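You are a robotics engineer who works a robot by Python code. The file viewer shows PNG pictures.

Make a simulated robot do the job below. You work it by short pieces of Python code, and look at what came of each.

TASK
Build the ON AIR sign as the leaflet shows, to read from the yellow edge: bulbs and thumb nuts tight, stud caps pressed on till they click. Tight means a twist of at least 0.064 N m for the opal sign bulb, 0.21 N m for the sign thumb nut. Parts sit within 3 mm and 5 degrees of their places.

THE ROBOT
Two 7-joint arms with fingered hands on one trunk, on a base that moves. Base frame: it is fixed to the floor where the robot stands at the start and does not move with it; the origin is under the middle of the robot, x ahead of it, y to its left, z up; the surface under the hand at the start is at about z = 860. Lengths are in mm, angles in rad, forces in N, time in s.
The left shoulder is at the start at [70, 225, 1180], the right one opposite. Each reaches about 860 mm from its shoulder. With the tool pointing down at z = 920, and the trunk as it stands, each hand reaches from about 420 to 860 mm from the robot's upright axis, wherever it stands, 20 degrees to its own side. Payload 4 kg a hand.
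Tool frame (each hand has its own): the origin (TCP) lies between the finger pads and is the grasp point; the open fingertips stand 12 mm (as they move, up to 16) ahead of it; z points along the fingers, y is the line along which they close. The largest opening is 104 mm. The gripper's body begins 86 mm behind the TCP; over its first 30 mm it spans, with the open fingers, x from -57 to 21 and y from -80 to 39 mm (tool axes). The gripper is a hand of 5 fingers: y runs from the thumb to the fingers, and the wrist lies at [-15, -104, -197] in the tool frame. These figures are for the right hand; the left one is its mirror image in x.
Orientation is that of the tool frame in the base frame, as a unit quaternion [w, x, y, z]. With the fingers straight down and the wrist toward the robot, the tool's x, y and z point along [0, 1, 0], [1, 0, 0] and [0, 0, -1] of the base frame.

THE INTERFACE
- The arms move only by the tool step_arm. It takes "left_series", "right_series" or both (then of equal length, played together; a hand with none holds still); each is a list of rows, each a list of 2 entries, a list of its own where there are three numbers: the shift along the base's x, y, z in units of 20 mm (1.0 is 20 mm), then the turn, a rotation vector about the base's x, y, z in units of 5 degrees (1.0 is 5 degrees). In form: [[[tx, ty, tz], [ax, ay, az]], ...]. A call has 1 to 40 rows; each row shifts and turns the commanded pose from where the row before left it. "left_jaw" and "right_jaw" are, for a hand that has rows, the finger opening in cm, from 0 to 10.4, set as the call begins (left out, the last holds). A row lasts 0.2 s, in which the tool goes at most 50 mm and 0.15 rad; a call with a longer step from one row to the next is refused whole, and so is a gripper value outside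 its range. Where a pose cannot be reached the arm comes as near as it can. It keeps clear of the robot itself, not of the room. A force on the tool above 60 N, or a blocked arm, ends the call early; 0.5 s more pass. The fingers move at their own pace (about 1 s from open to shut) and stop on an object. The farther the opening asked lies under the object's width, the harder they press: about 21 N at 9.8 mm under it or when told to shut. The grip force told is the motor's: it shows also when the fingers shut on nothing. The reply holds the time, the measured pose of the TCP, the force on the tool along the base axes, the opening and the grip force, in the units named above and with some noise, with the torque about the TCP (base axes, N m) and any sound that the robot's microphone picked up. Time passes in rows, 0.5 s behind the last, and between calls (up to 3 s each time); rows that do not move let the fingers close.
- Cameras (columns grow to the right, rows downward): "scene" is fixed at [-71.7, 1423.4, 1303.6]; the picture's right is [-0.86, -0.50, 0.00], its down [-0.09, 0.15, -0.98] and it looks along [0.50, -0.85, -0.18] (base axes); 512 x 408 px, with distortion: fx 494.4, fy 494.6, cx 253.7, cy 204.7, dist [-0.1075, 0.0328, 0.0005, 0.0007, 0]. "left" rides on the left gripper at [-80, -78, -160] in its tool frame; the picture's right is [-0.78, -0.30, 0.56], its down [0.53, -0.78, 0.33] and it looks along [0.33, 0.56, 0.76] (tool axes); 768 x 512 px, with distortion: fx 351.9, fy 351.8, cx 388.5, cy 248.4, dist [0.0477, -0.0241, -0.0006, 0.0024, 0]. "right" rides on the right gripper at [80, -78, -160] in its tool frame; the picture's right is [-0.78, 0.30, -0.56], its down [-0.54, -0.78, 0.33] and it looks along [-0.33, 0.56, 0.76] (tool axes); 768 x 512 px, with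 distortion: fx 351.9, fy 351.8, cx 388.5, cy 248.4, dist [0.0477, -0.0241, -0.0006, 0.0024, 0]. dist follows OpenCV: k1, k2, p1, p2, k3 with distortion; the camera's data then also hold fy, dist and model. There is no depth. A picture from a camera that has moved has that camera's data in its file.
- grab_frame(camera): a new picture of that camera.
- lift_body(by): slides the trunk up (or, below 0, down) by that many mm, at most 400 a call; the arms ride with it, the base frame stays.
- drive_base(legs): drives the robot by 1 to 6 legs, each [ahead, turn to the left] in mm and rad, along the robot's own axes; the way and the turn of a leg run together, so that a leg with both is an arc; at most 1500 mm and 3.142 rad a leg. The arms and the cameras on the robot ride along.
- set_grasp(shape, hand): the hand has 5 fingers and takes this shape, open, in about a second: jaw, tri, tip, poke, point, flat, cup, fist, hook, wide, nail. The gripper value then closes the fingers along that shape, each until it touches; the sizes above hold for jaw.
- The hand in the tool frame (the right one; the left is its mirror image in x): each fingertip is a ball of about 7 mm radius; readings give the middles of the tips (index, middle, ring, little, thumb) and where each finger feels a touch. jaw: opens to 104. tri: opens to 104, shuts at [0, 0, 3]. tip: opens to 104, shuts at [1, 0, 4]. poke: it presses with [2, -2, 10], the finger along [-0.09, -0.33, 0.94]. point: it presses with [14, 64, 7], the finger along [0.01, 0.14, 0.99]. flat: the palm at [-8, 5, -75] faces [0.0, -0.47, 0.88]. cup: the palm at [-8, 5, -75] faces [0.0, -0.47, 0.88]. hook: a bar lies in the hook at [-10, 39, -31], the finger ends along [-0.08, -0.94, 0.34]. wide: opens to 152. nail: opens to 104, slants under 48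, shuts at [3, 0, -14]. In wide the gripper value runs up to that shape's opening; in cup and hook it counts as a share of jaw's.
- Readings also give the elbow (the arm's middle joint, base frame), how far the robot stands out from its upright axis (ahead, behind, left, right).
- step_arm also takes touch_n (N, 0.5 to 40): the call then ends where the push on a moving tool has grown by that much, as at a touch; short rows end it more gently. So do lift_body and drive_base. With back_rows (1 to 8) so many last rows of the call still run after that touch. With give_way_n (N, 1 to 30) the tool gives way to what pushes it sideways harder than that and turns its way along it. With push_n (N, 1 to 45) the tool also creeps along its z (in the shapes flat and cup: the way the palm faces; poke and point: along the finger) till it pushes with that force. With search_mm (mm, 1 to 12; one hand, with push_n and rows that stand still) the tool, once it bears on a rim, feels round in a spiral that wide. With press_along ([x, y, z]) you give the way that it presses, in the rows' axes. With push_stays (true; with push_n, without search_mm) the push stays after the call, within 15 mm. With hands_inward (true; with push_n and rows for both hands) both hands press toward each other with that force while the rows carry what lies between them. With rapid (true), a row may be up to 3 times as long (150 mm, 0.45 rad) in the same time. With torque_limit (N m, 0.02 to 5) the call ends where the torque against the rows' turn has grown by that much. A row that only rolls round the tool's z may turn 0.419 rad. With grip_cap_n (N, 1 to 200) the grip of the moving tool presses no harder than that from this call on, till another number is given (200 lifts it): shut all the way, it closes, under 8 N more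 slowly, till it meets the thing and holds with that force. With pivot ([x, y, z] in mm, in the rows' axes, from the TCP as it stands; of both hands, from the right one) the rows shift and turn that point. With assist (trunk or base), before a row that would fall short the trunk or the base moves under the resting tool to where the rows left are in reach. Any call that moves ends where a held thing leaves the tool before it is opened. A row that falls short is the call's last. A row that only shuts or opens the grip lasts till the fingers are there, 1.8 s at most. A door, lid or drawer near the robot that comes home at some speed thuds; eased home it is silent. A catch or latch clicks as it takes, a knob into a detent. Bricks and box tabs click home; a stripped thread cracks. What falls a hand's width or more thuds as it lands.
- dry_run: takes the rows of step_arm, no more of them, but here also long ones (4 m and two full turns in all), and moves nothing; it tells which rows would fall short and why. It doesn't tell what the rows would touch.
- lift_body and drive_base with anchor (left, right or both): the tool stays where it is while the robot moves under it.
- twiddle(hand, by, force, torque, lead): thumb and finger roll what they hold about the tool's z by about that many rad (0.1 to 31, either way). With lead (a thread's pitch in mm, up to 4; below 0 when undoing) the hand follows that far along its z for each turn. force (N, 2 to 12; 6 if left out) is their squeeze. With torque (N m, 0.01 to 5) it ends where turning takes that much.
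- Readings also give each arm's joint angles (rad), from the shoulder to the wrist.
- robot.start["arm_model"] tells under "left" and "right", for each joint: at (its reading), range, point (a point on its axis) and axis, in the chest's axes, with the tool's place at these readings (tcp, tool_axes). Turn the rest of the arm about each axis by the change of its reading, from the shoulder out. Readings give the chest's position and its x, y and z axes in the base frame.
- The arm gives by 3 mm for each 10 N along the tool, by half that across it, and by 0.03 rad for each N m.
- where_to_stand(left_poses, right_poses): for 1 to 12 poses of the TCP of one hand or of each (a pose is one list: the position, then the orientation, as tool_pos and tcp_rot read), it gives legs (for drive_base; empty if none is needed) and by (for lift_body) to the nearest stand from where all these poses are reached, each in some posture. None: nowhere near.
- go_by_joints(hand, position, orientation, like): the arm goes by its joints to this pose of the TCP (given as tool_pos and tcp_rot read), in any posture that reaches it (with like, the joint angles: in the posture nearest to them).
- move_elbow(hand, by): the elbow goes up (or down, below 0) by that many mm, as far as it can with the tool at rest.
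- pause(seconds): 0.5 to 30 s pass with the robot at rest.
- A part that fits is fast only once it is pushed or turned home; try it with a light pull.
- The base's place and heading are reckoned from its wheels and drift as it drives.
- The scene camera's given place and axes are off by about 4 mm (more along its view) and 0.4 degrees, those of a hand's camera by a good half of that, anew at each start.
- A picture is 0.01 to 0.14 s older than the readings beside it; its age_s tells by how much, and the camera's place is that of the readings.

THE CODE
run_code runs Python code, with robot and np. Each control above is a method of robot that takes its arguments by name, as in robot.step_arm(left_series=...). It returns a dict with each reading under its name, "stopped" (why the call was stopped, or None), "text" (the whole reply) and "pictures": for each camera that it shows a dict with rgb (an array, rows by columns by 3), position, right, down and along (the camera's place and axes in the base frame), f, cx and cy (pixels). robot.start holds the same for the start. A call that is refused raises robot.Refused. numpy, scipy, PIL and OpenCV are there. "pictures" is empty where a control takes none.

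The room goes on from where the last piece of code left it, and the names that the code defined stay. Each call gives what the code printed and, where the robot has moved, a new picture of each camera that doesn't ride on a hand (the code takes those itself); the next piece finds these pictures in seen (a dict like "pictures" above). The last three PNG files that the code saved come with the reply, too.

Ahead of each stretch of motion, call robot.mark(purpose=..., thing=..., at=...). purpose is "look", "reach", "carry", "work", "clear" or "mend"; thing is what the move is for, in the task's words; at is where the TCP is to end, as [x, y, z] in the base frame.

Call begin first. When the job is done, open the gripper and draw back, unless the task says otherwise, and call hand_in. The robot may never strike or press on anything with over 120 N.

Request:
begin()

```text
The code runs in /workdir/runs/start0.
clock: 0.0
left_tool_pos: [552.7, 255.9, 1228.1]
left_tcp_rot: [-0.001, 0.707, 0.707, -0.001]
left_contact_force: [-0.5, 0.6, -0.9]
left_ft_torque: [0.02, -0.04, -0.02]
left_finger_gap: 103.8
left_gripper_force: 0.0
left_shape: jaw
left_fingertips: [[-5.7, 58.4, 2.7], [11.0, 59.3, 4.4], [28.7, 60.6, 0.9], [43.2, 57.1, -19.1], [-0.2, -59.0, 2.2]]
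left_joint angles: [1.522, 0.698, -0.648, 1.702, 1.066, -2.011, 0.642]
left_elbow: [332.1, 429.0, 1185.1]
right_tool_pos: [469.9, -197.8, 1237.2]
right_tcp_rot: [0.0, 0.707, 0.707, 0.0]
right_contact_force: [-0.4, -0.3, 0.2]
right_ft_torque: [0.04, -0.01, 0.03]
right_finger_gap: 103.5
right_gripper_force: 0.1
right_shape: jaw
right_fingertips: [[6.1, 57.4, 2.8], [-10.5, 58.9, 3.9], [-27.8, 59.1, -0.1], [-43.3, 57.1, -18.6], [-0.2, -58.9, 1.9]]
right_joint angles: [1.737, 0.771, -0.874, 1.958, -1.777, 2.007, -2.121]
right_elbow: [311.2, -444.1, 1231.1]
trunk travel left (down, up): [-675.0, 265.0]
robot x, y, heading: [0.4, -2.3, 0.003]
stands out: [628.0, 270.0, 509.0, 523.0]
chest position: [0.7, 0.7, 1180.8]
chest axes: [[1.0, 0.0, -0.0002], [0.0, 1.0, 0.0], [0.0002, 0.0, 1.0]]
at 0 s; pictures: scene
```

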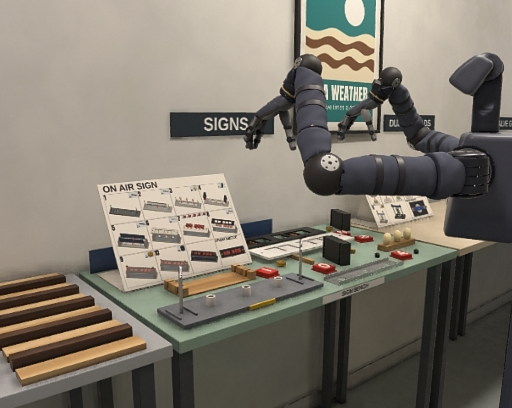

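```python
from PIL import Image
import cv2, json
print(robot.start.keys())
def save(p,name,scale=1):
    im=Image.fromarray(p['rgb'])
    if scale!=1: im=im.resize((int(im.width*scale),int(im.height*scale)),Image.LANCZOS)
    im.save(name)
P={}
for c in ['scene','left','right']:
    r=robot.grab_frame(camera=c)
    print(r.keys() if c=='scene' else '')
    p=r['pictures'][c]; P[c]=p
    print(c,{k:v for k,v in p.items() if k!='rgb'})
save(P['scene'],'scene0.png',3); save(P['left'],'left0.png',2); save(P['right'],'right0.png',2)
print(robot.start['arm_model'])
```

```text
dict_keys(['stopped', 'text', 'clock', 'left_tool_pos', 'left_tcp_rot', 'left_contact_force', 'left_ft_torque', 'left_finger_gap', 'left_gripper_force', 'left_shape', 'left_fingertips', 'left_joint angles', 'left_elbow', 'right_tool_pos', 'right_tcp_rot', 'right_contact_force', 'right_ft_torque', 'right_finger_gap', 'right_gripper_force', 'right_shape', 'right_fingertips', 'right_joint angles', 'right_elbow', 'trunk travel left (down, up)', 'robot x, y, heading', 'stands out', 'chest position', 'chest axes', 'pictures', 'arm_model'])
dict_keys(['stopped', 'text', 'taken', 'pictures'])
scene {'position': array([ -71.7, 1423.4, 1303.6]), 'right': array([-0.8638, -0.5038,  0.    ]), 'down': array([-0.0887,  0.152 , -0.9844]), 'along': array([ 0.496 , -0.8503, -0.176 ]), 'f': 494.4, 'cx': 253.7, 'cy': 204.7, 'fy': 494.6, 'dist': array([-0.1075,  0.0328,  0.0005,  0.0007,  0.    ]), 'model': 'radial', 'age_s': 0.081}

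left {'position': array([ 474.2,  176.5, 1387.7]), 'right': array([-0.2971, -0.7759, -0.5566]), 'down': array([-0.7766,  0.5354, -0.3319]), 'along': array([ 0.5556,  0.3337, -0.7616]), 'f': 351.9, 'cx': 388.5, 'cy': 248.4, 'fy': 351.8, 'dist': array([ 0.0477, -0.0241, -0.0006,  0.0024,  0.    ]), 'model': 'radial', 'age_s': 0.043}

right {'position': array([ 393.3, -117.7, 1395.4]), 'right': array([ 0.2964, -0.7762,  0.5566]), 'down': array([-0.7765, -0.5351, -0.3329]), 'along': array([ 0.5562, -0.3334, -0.7613]), 'f': 351.9, 'cx': 388.5, 'cy': 248.4, 'fy': 351.8, 'dist': array([ 0.0477, -0.0241, -0.0006,  0.0024,  0.    ]), 'model': 'radial', 'age_s': 0.054}
{'left': {'at': [1.5221, 0.69883, -0.64804, 1.70222, 1.0657, -2.0101, 0.6428], 'range': [[-1.15192, 2.96706], [-0.40143, 2.56563], [-2.56563, 2.56563], [0.03491, 2.51327], [-2.86234, 2.86234], [-2.00713, 2.00713], [-3.00197, 3.00197]], 'point': [[69.8, 155.0, 0.1], [69.8, 225.0, 0.1], [145.5, 288.7, -3.6], [330.6, 428.0, 3.4], [378.9, 385.8, 81.7], [446.9, 271.4, 245.2], [480.0, 271.4, 201.2]], 'axis': [[0.0, -1.0, 0.0], [0.0484, 0.0, 0.9988], [-0.7647, -0.6433, 0.037], [0.4831, -0.6104, -0.6278], [-0.3226, 0.5425, -0.7756], [-0.4786, -0.8005, -0.3609], [-0.6019, -0.0001, 0.7985]], 'slides': [False, False, False, False, False, False, False], 'tcp': [551.4, 256.4, 47.9], 'tool_axes': [[-0.0001, 1.0, 0.0], [1.0, 0.0001, 0.0002], [0.0002, 0.0, -1.0]]}, 'right': {'at': [1.73573, 0.77074, -0.87493, 1.95861, -1.77709, 2.00713, -2.1197], 'range': [[-1.15192, 2.96706], [-0.40143, 2.56563], [-2.56563, 2.56563], [0.03491, 2.51327], [-2.86234, 2.86234], [-2.00713, 2.00713], [-3.00197, 3.00197]], 'point': [[69.8, -155.0, 0.1], [69.8, -225.0, 0.1], [139.8, -294.0, 11.8], [311.7, -443.9, 53.4], [340.2, -375.9, 122.8], [366.2, -213.0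, 253.9], [399.3, -213.0, 210.0]], 'axis': [[0.0, -1.0, 0.0], [0.1645, 0.0, -0.9864], [0.7076, -0.6967, 0.118], [-0.5667, -0.4598, 0.6836], [0.1231, 0.7732, 0.6221], [-0.6813, 0.5216, -0.5135], [0.6019, 0.0001, -0.7985]], 'slides': [False, False, False, False, False, False, False], 'tcp': [470.6, -197.9, 56.7], 'tool_axes': [[-0.0002, 1.0, 0.0], [1.0, 0.0002, 0.0001], [0.0001, 0.0, -1.0]]}}
at 0 s; pictures: scene0.png, left0.png, right0.png
```

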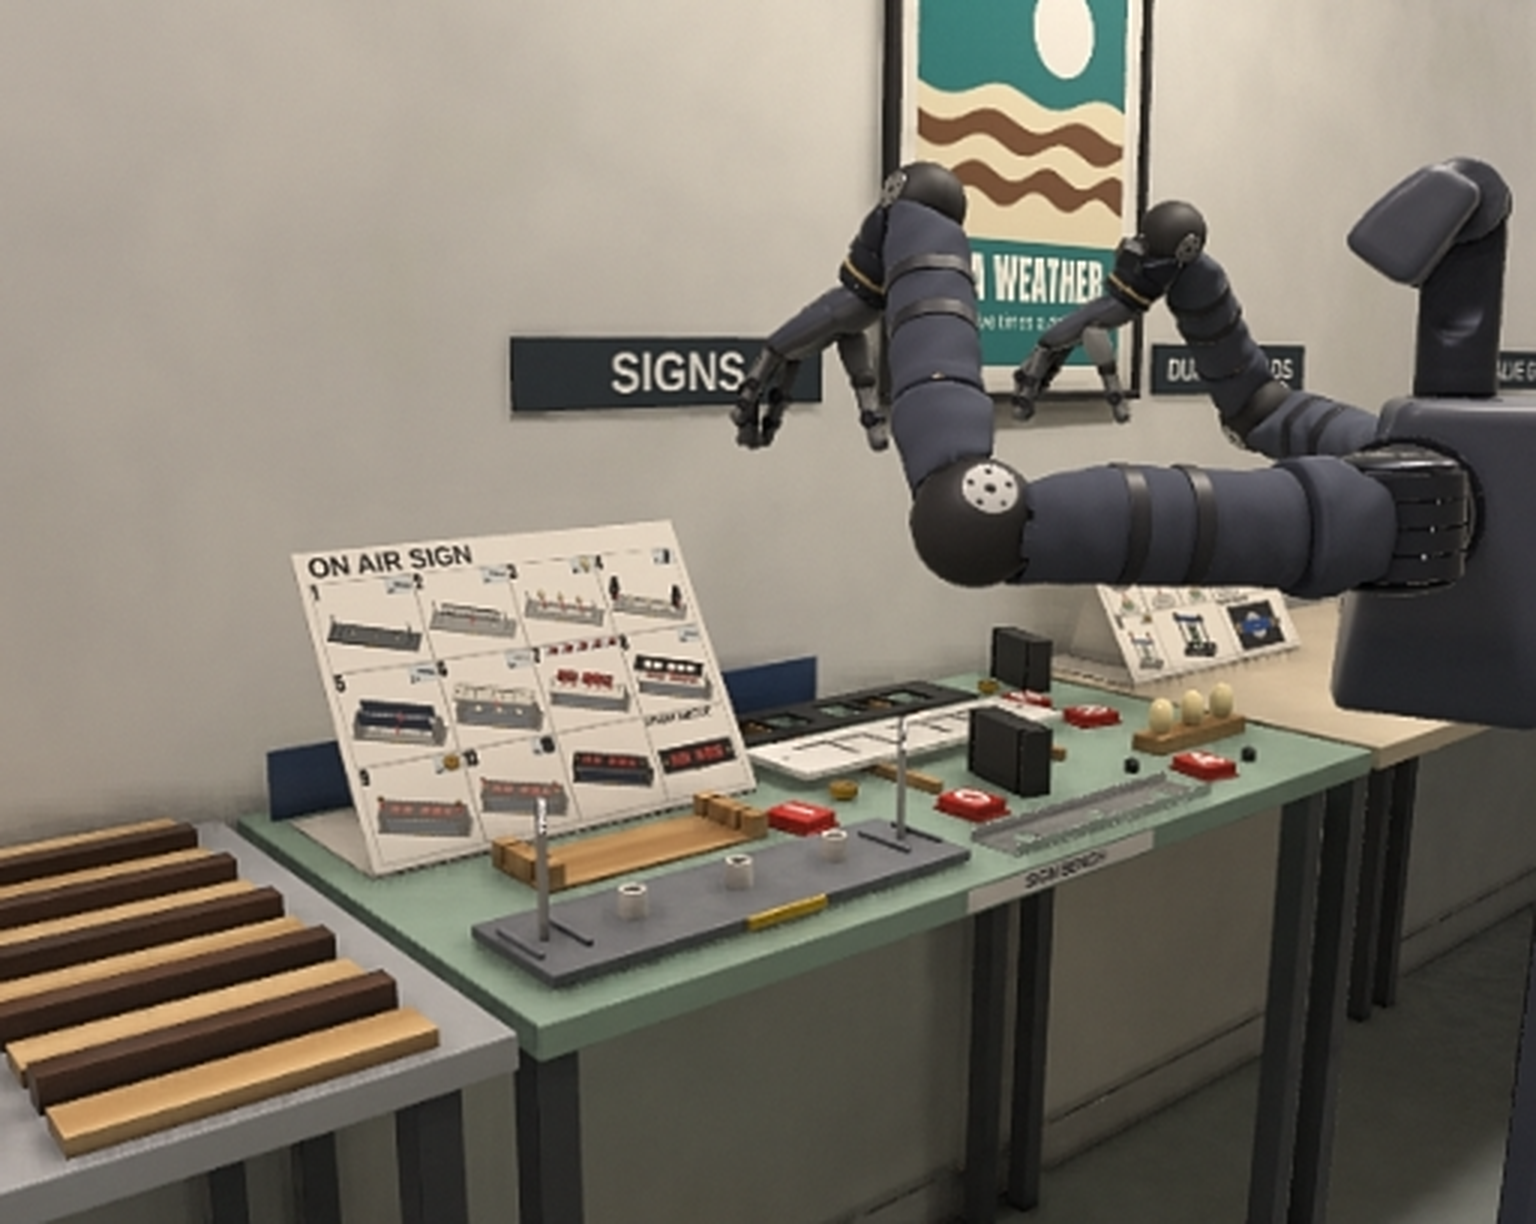

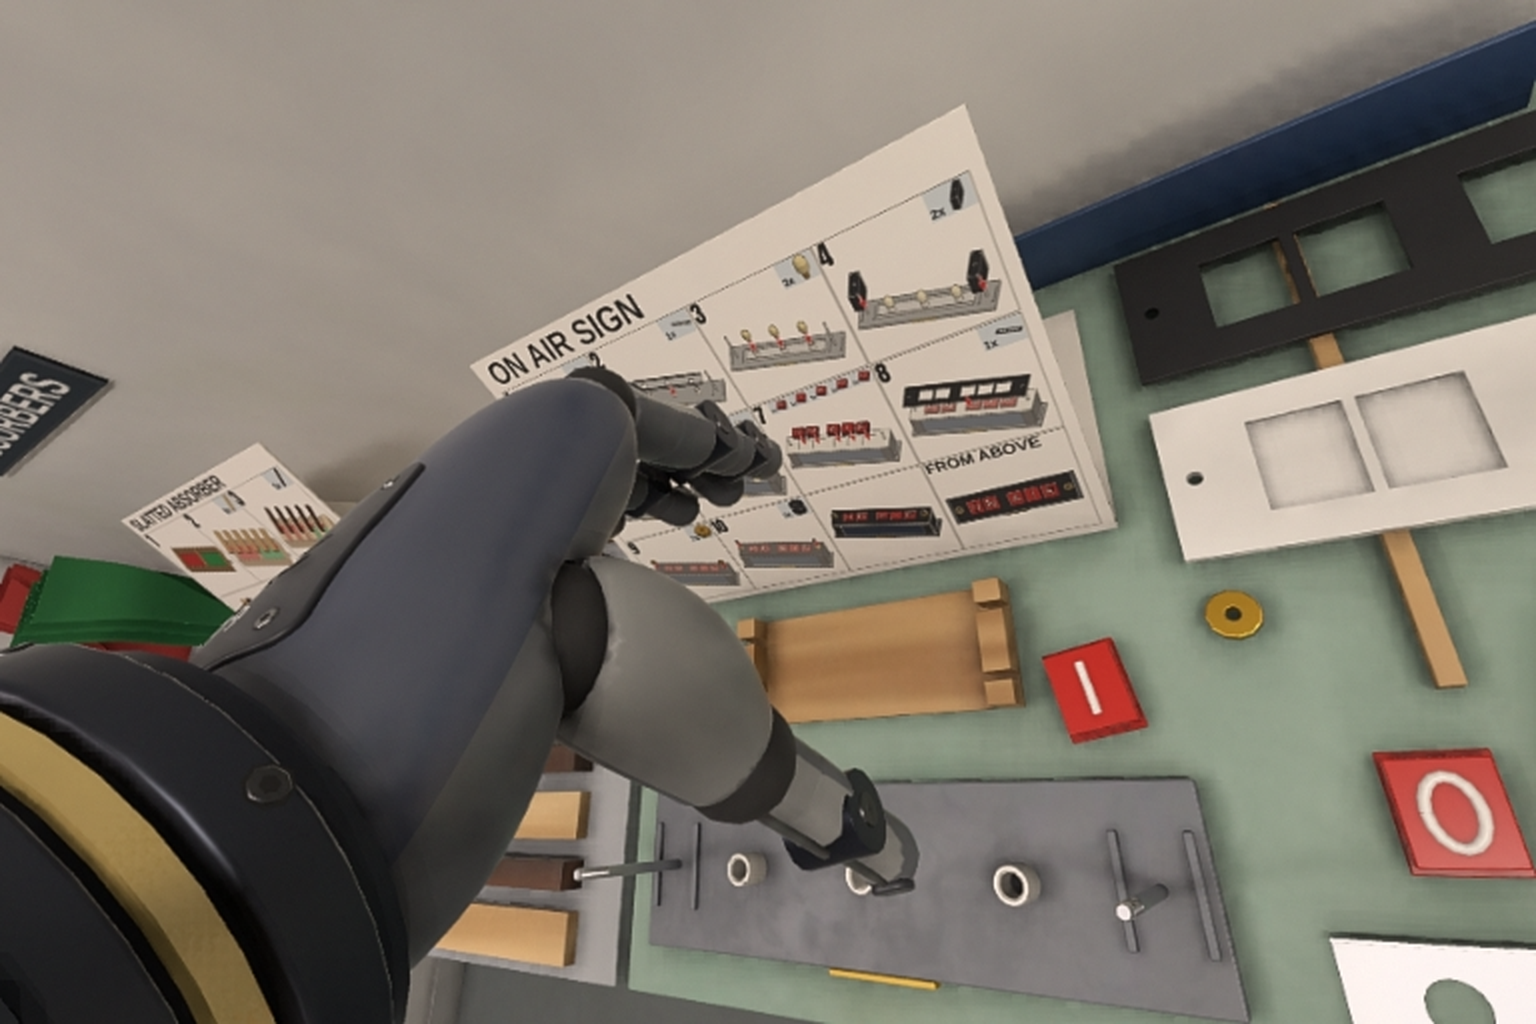

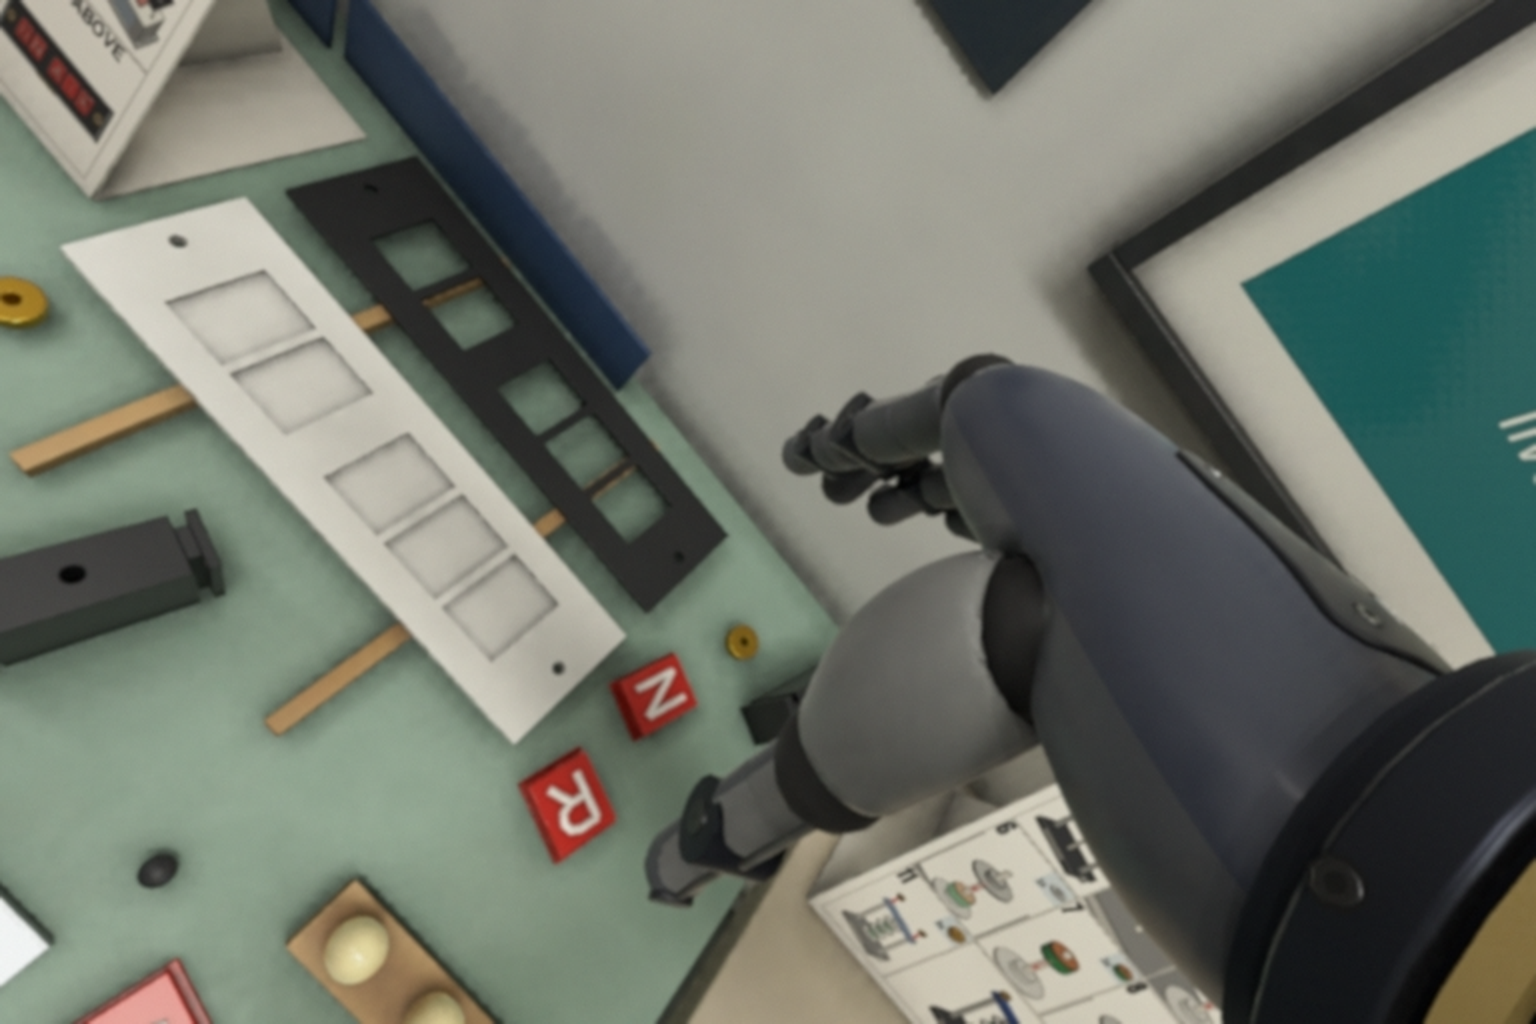

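```python
from scipy.spatial.transform import Rotation as Rot
def Kof(p): return np.array([[p['f'],0,p['cx']],[0,p['fy'],p['cy']],[0,0,1.]])
def Rof(p): return np.array([p['right'],p['down'],p['along']],float)
def proj(p,X):
    X=np.asarray(X,float).reshape(-1,3)
    c=(X-p['position'])@Rof(p).T
    z=np.where(c[:,2]>1e-3,c[:,2],np.nan)
    x=c[:,0]/z;y=c[:,1]/z
    k1,k2,p1,p2,k3=p['dist']; r2=x*x+y*y
    d=1+k1*r2+k2*r2*r2+k3*r2**3
    xd=x*d+2*p1*x*y+p2*(r2+2*x*x); yd=y*d+p1*(r2+2*y*y)+2*p2*x*y
    u=p['f']*xd+p['cx']; v=p['fy']*yd+p['cy']
    bad=r2>2.6
    u[bad]=np.nan; v[bad]=np.nan
    return np.stack([u,v],1)
def ray(p,u,v):
    n=cv2.undistortPointsIter(np.array([[[u,v]]],float),Kof(p),np.array(p['dist'],float),None,None,(3,50,1e-9))[0,0]
    d=Rof(p).T@np.array([n[0],n[1],1]); return d/np.linalg.norm(d)
def hit(p,u,v,z):
    d=ray(p,u,v); t=(z-p['position'][2])/d[2]; return p['position']+t*d
def tri(obs):
    A=np.zeros((3,3));b=np.zeros(3)
    for p,u,v in obs:
        d=ray(p,u,v);M=np.eye(3)-np.outer(d,d);A+=M;b+=M@p['position']
    X=np.linalg.solve(A,b)
    return X,[np.round(proj(p,X)[0]-[u,v],1) for p,u,v in obs]
def plane_view(p,O,U,V,w,h,s):
    jj,ii=np.meshgrid(np.arange(int(w*s)),np.arange(int(h*s)))
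    X=np.array(O)[None]+ (jj.reshape(-1,1)/s)*np.array(U)[None]+(ii.reshape(-1,1)/s)*np.array(V)[None]
    uv=np.nan_to_num(proj(p,X),nan=-100).astype(np.float32)
    return cv2.remap(p['rgb'],uv[:,0].reshape(jj.shape),uv[:,1].reshape(jj.shape),cv2.INTER_CUBIC)
def top(p,z,x0,x1,y0,y1,s=2,grid=50,name=None):
    # picture: up = +x, left = +y
    im=plane_view(p,[x1,y1,z],[0,-1,0],[-1,0,0],y1-y0,x1-x0,s).copy()
    if grid:
        for x in range(int(np.ceil(x0/grid))*grid,int(x1)+1,grid):
            r=int(round((x1-x)*s)); 
            ov=im.copy(); cv2.line(ov,(0,r),(im.shape[1],r),(0,255,255),1); im=cv2.addWeighted(ov,.35,im,.65,0)
            cv2.putText(im,str(x),(2,r-2),0,.45,(255,255,0),1)
        for y in range(int(np.ceil(y0/grid))*grid,int(y1)+1,grid):
            c=int(round((y1-y)*s)); 
            ov=im.copy(); cv2.line(ov,(c,0),(c,im.shape[0]),(0,255,255),1); im=cv2.addWeighted(ov,.35,im,.65,0)
            cv2.putText(im,str(y),(c+2,12),0,.45,(255,255,0),1)
    if name: Image.fromarray(im).save(name)
    return im
def crop(p,u0,v0,u1,v1,s,name,grid=0):
    im=np.array(Image.fromarray(p['rgb']).crop((u0,v0,u1,v1)).resize((int((u1-u0)*s),int((v1-v0)*s)),Image.BICUBIC))
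    if grid:
        for u in range(int(np.ceil(u0/grid))*grid,u1,grid):
            c=int((u-u0+.5)*s); cv2.line(im,(c,0),(c,8),(255,255,0),1); cv2.putText(im,str(u),(c+2,18),0,.4,(255,255,0),1)
        for v in range(int(np.ceil(v0/grid))*grid,v1,grid):
            c=int((v-v0+.5)*s); cv2.line(im,(0,c),(8,c),(255,255,0),1); cv2.putText(im,str(v),(10,c+4),0,.4,(255,255,0),1)
    if name: Image.fromarray(im).save(name)
    return im
def avg(cam,n=6):
    ps=[robot.grab_frame(camera=cam)['pictures'][cam] for i in range(n)]
    q=dict(ps[-1]); q['rgb']=np.mean([p['rgb'].astype(float) for p in ps],0).round().astype(np.uint8)
    for k in ['position','right','down','along']: q[k]=np.mean([p[k] for p in ps],0)
    return q
P0={c:avg(c) for c in ['scene','left','right']}
top(P0['left'],860,250,950,-250,750,1.5,name='tl.png')
top(P0['right'],860,250,950,-750,250,1.5,name='tr.png')
top(P0['scene'],860,250,950,-750,750,1.1,name='ts.png')
```

```text
at 0 s; pictures: tl.png, tr.png, ts.png
```

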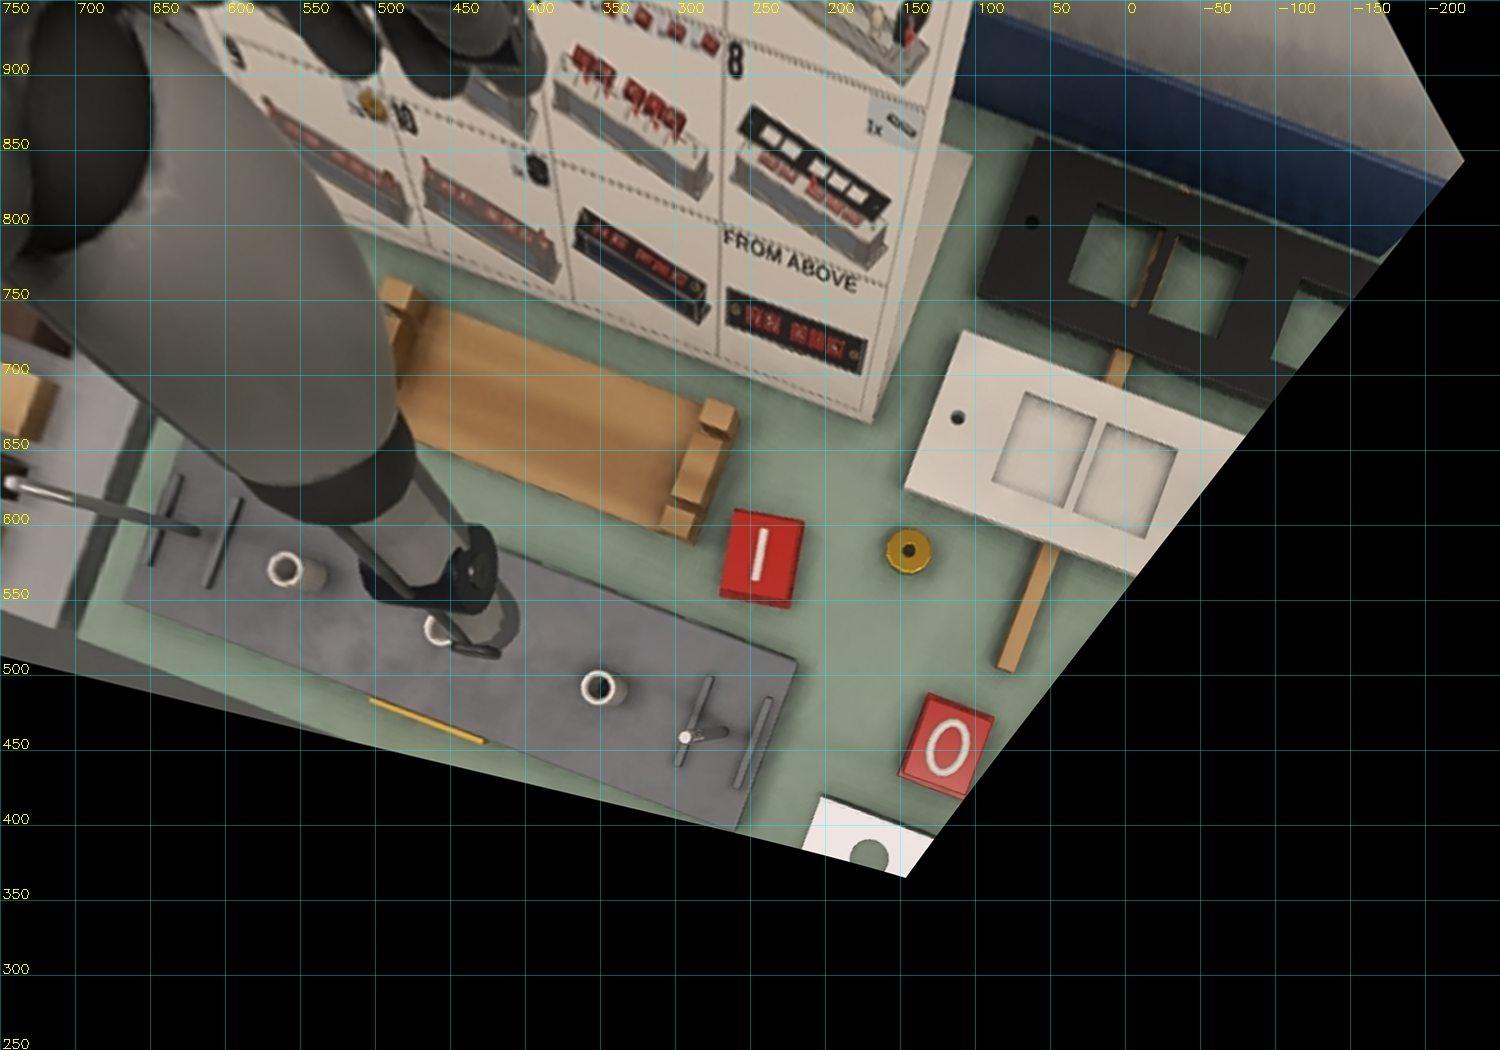

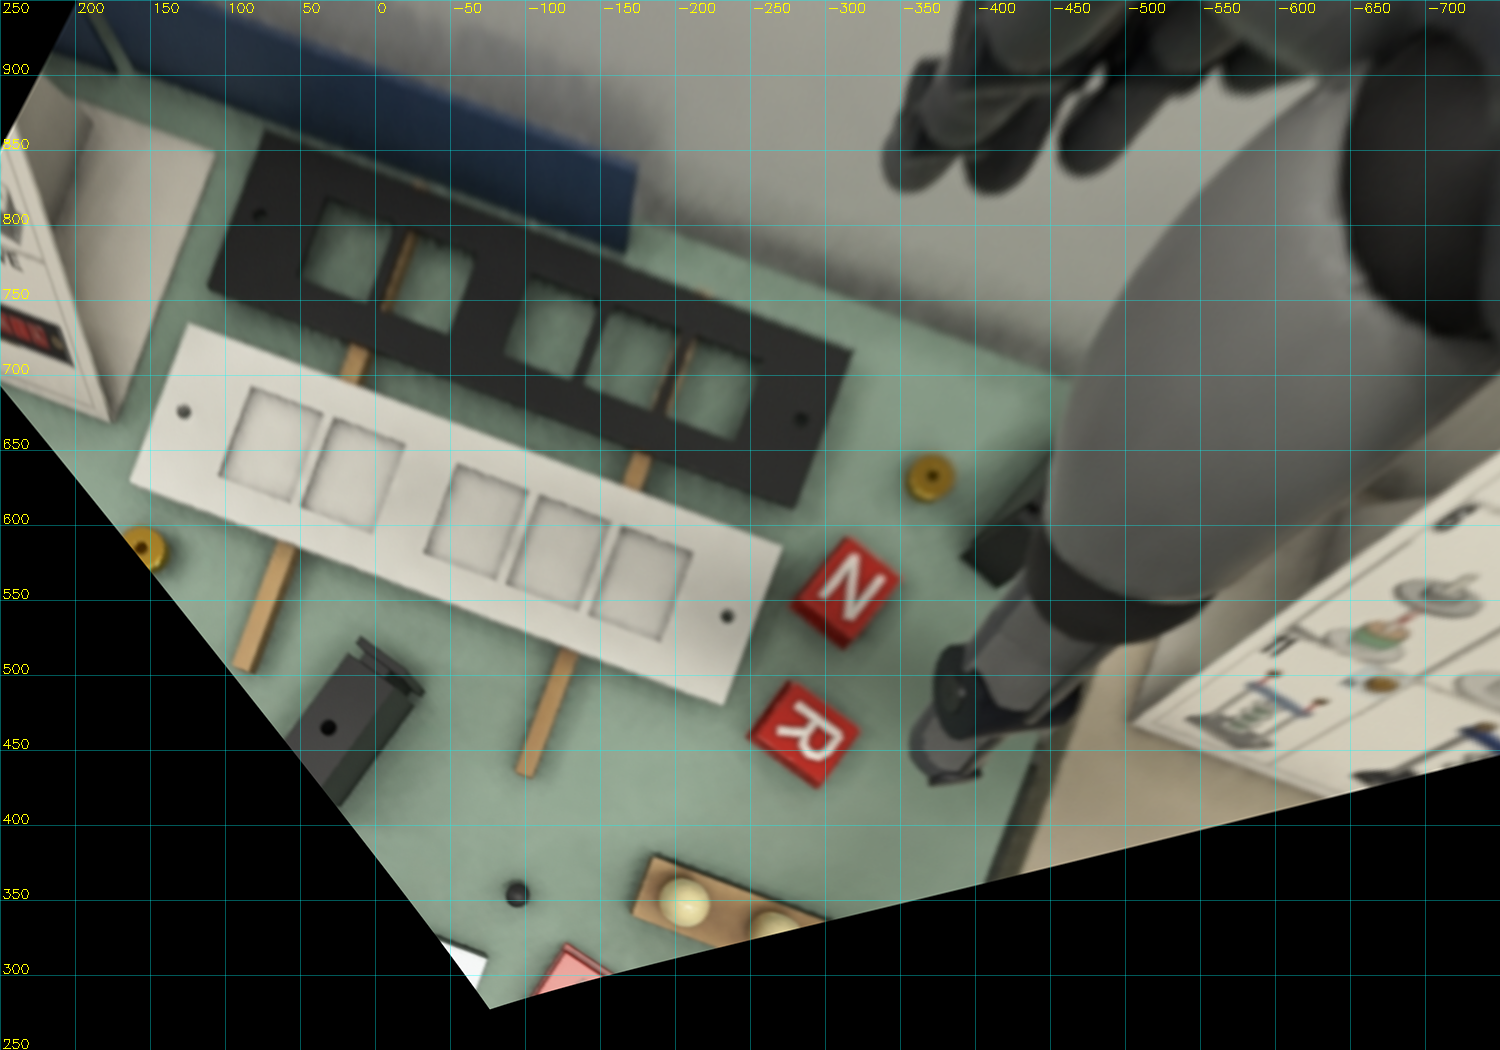

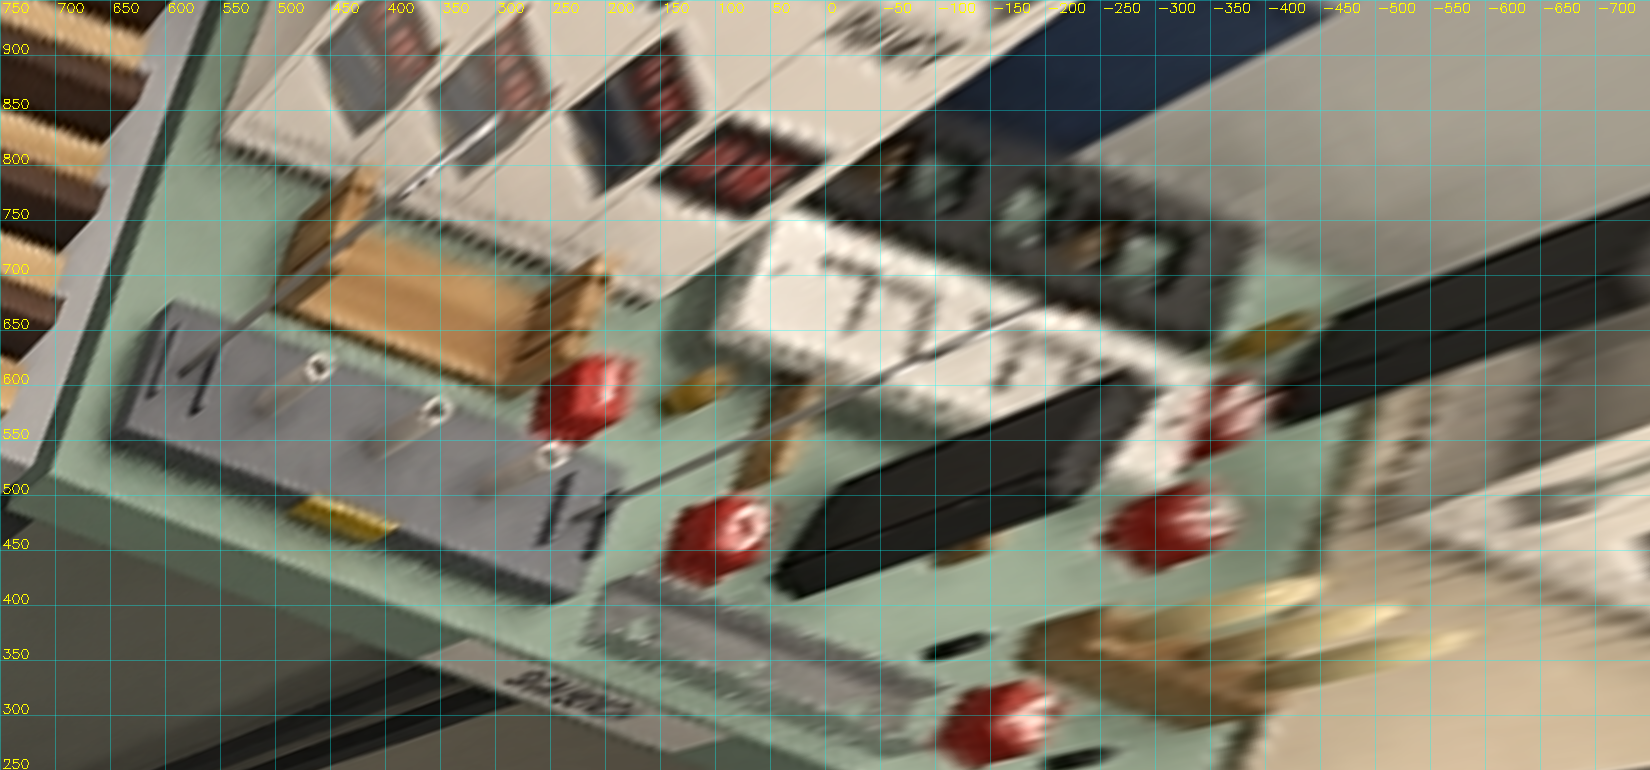

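```python
L=P0['left'];S=P0['scene'];Rr=P0['right']
cs={'TL':[(L,471/2,366/2),(S,292/3,554/3)],'TR':[(L,965/2,104/2),(S,669/3,520/3)],'BR':[(L,1103/2,530/2),(S,757/3,792/3),(Rr,92/2,196/2)]}
C={}
for k,o in cs.items():
    C[k],e=tri([(p,u-.4,v-.4) for p,u,v in o]);print(k,C[k],e)
U=C['TR']-C['TL'];W=np.linalg.norm(U);U/=W
V=C['BR']-C['TR'];H=np.linalg.norm(V);V/=H
print(W,H,U,V,U@V)
LF=(C['TL'],U,V,W,H)
Image.fromarray(plane_view(L,C['TL'],U,V,W,H,4)).save('a.png')
Image.fromarray(plane_view(S,C['TL'],U,V,W,H,4)).save('b.png')
crop(S,150,195,440,335,6,'c.png',20);
```

```text
TL [ 952.71629392  506.01253004 1124.31376868] [array([-1. , -0.5]), array([0.2, 0.5])]
TR [ 804.08066726  117.48902905 1125.18369933] [array([-0.9, -0.6]), array([0.2, 0.2])]
BR [667.19430743 175.76457154 863.28070522] [array([2.8, 0.5]), array([-1.4, -0.4]), array([-1.7,  0.3])]
415.9853568486552 301.2093834555933 [-0.35730976 -0.9339836   0.00209125] [-0.45445583  0.19347187 -0.86950476] -0.0201364060412604
at 0 s; pictures: a.png, b.png, c.png
```

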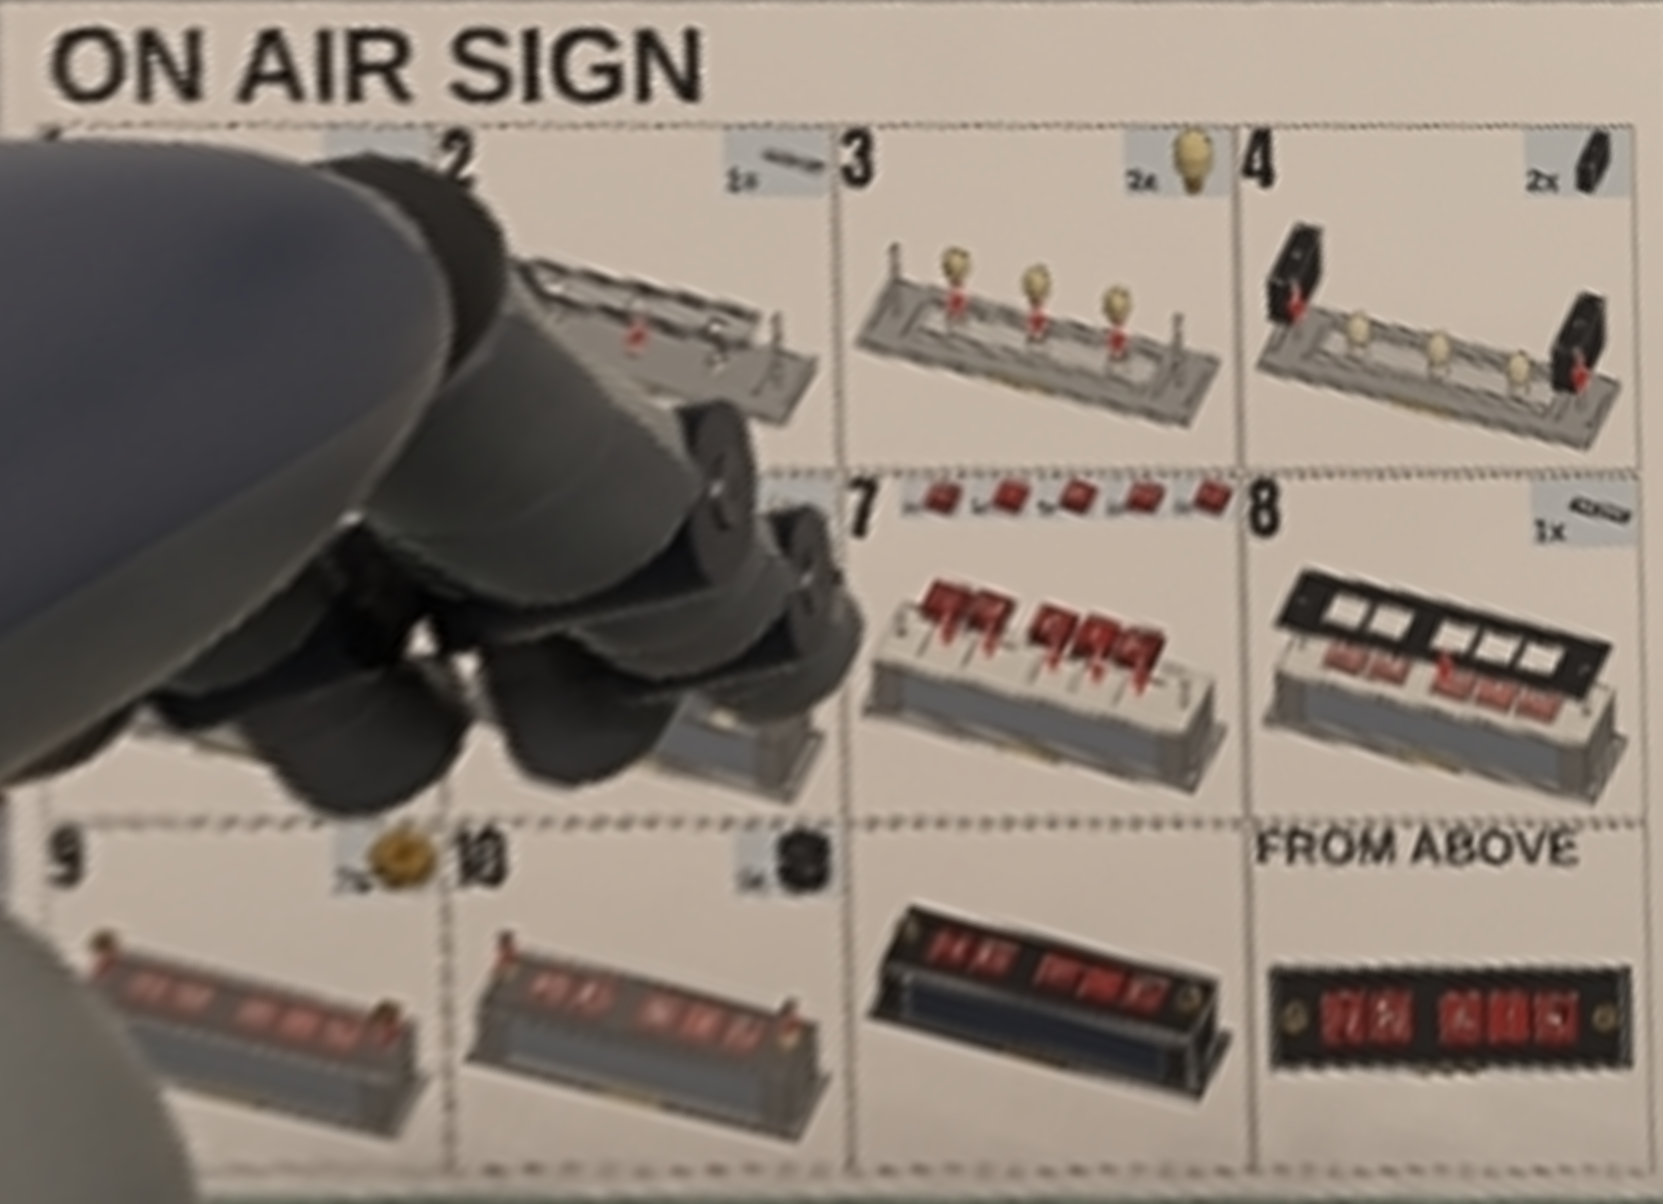

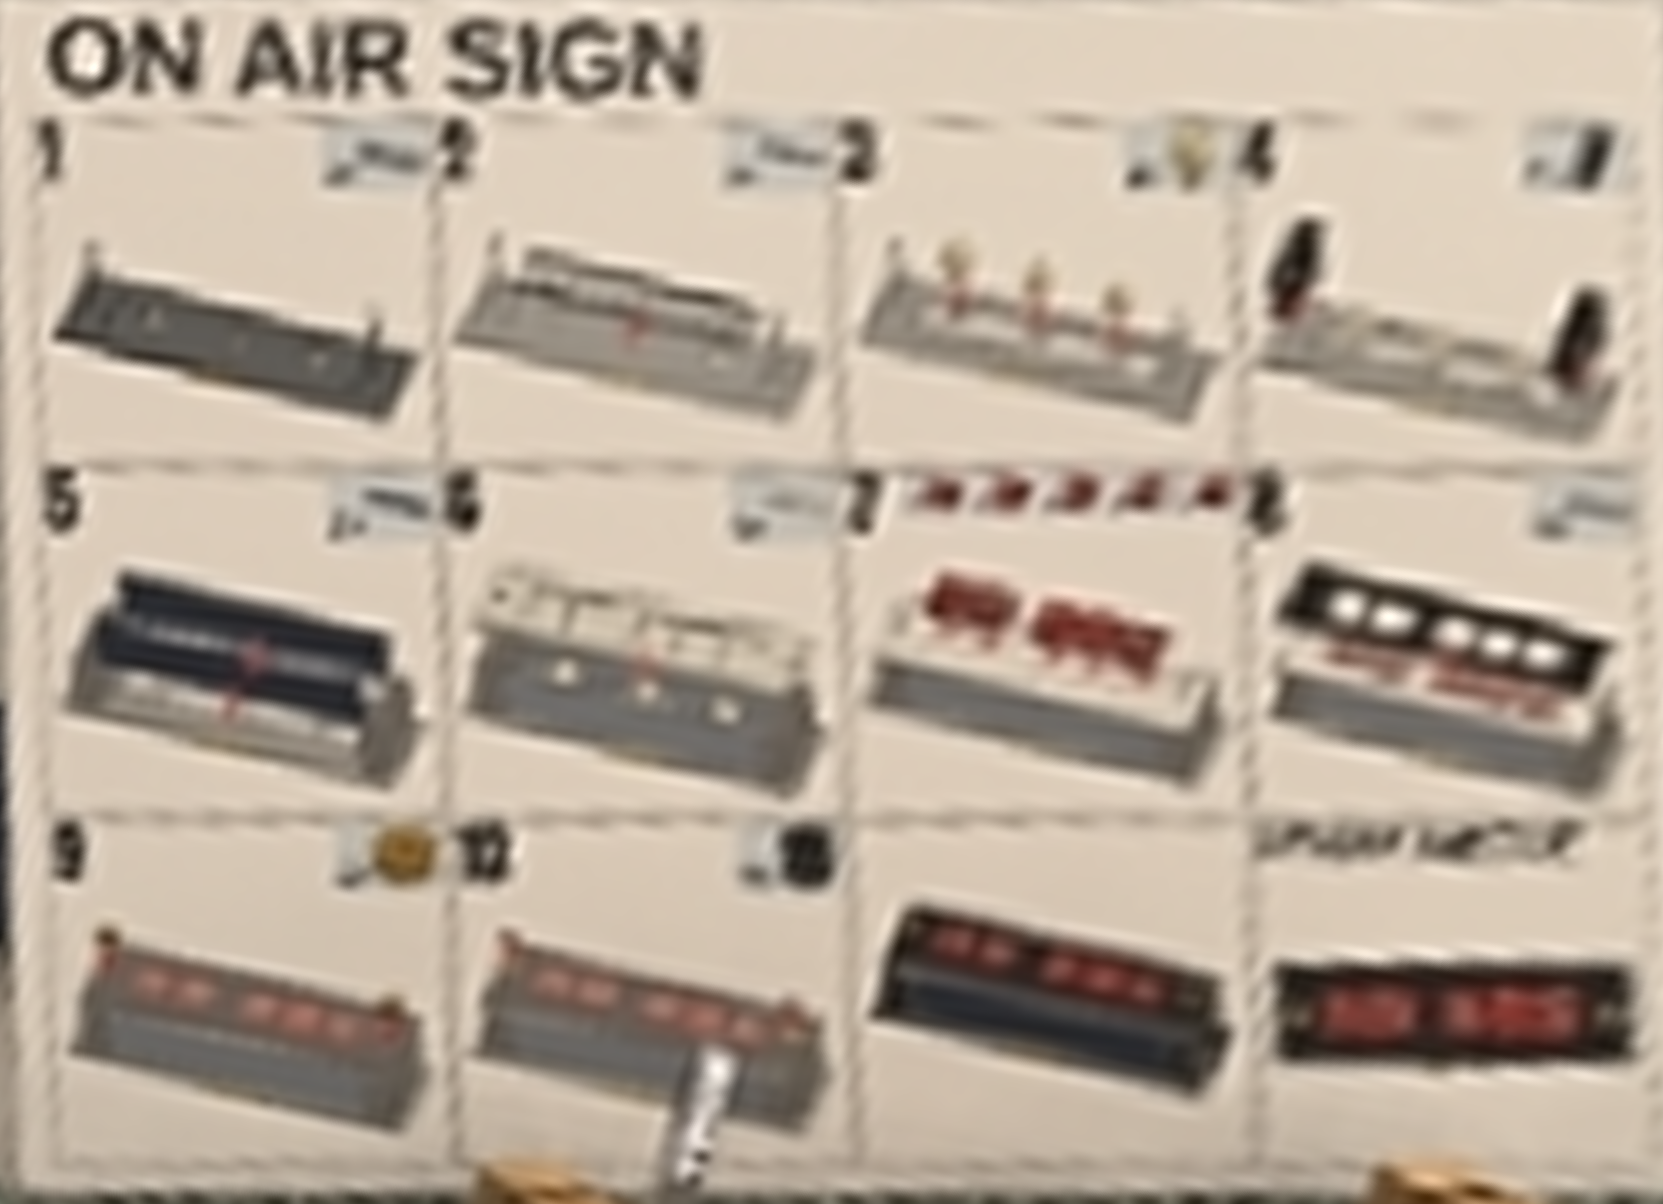

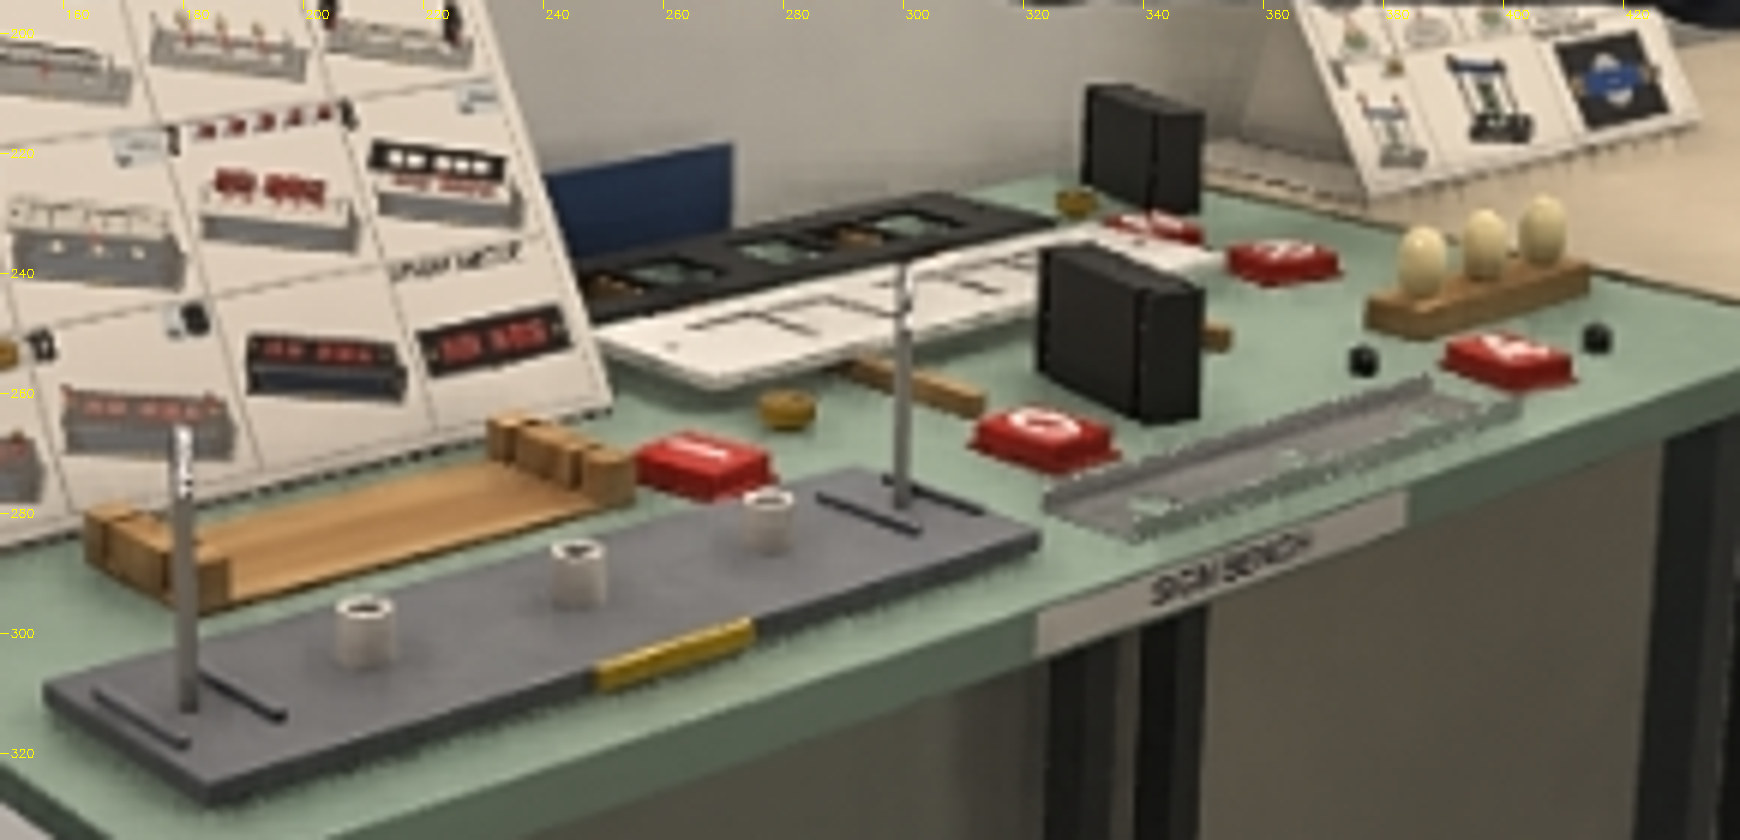

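```python
crop(Rr,100,0,400,230,5,'a.png',20);
crop(L,480,0,768,200,5,'b.png',20);
crop(S,60,200,200,320,10,'c.png',20);
```

```text
at 0 s; pictures: a.png, b.png, c.png
```

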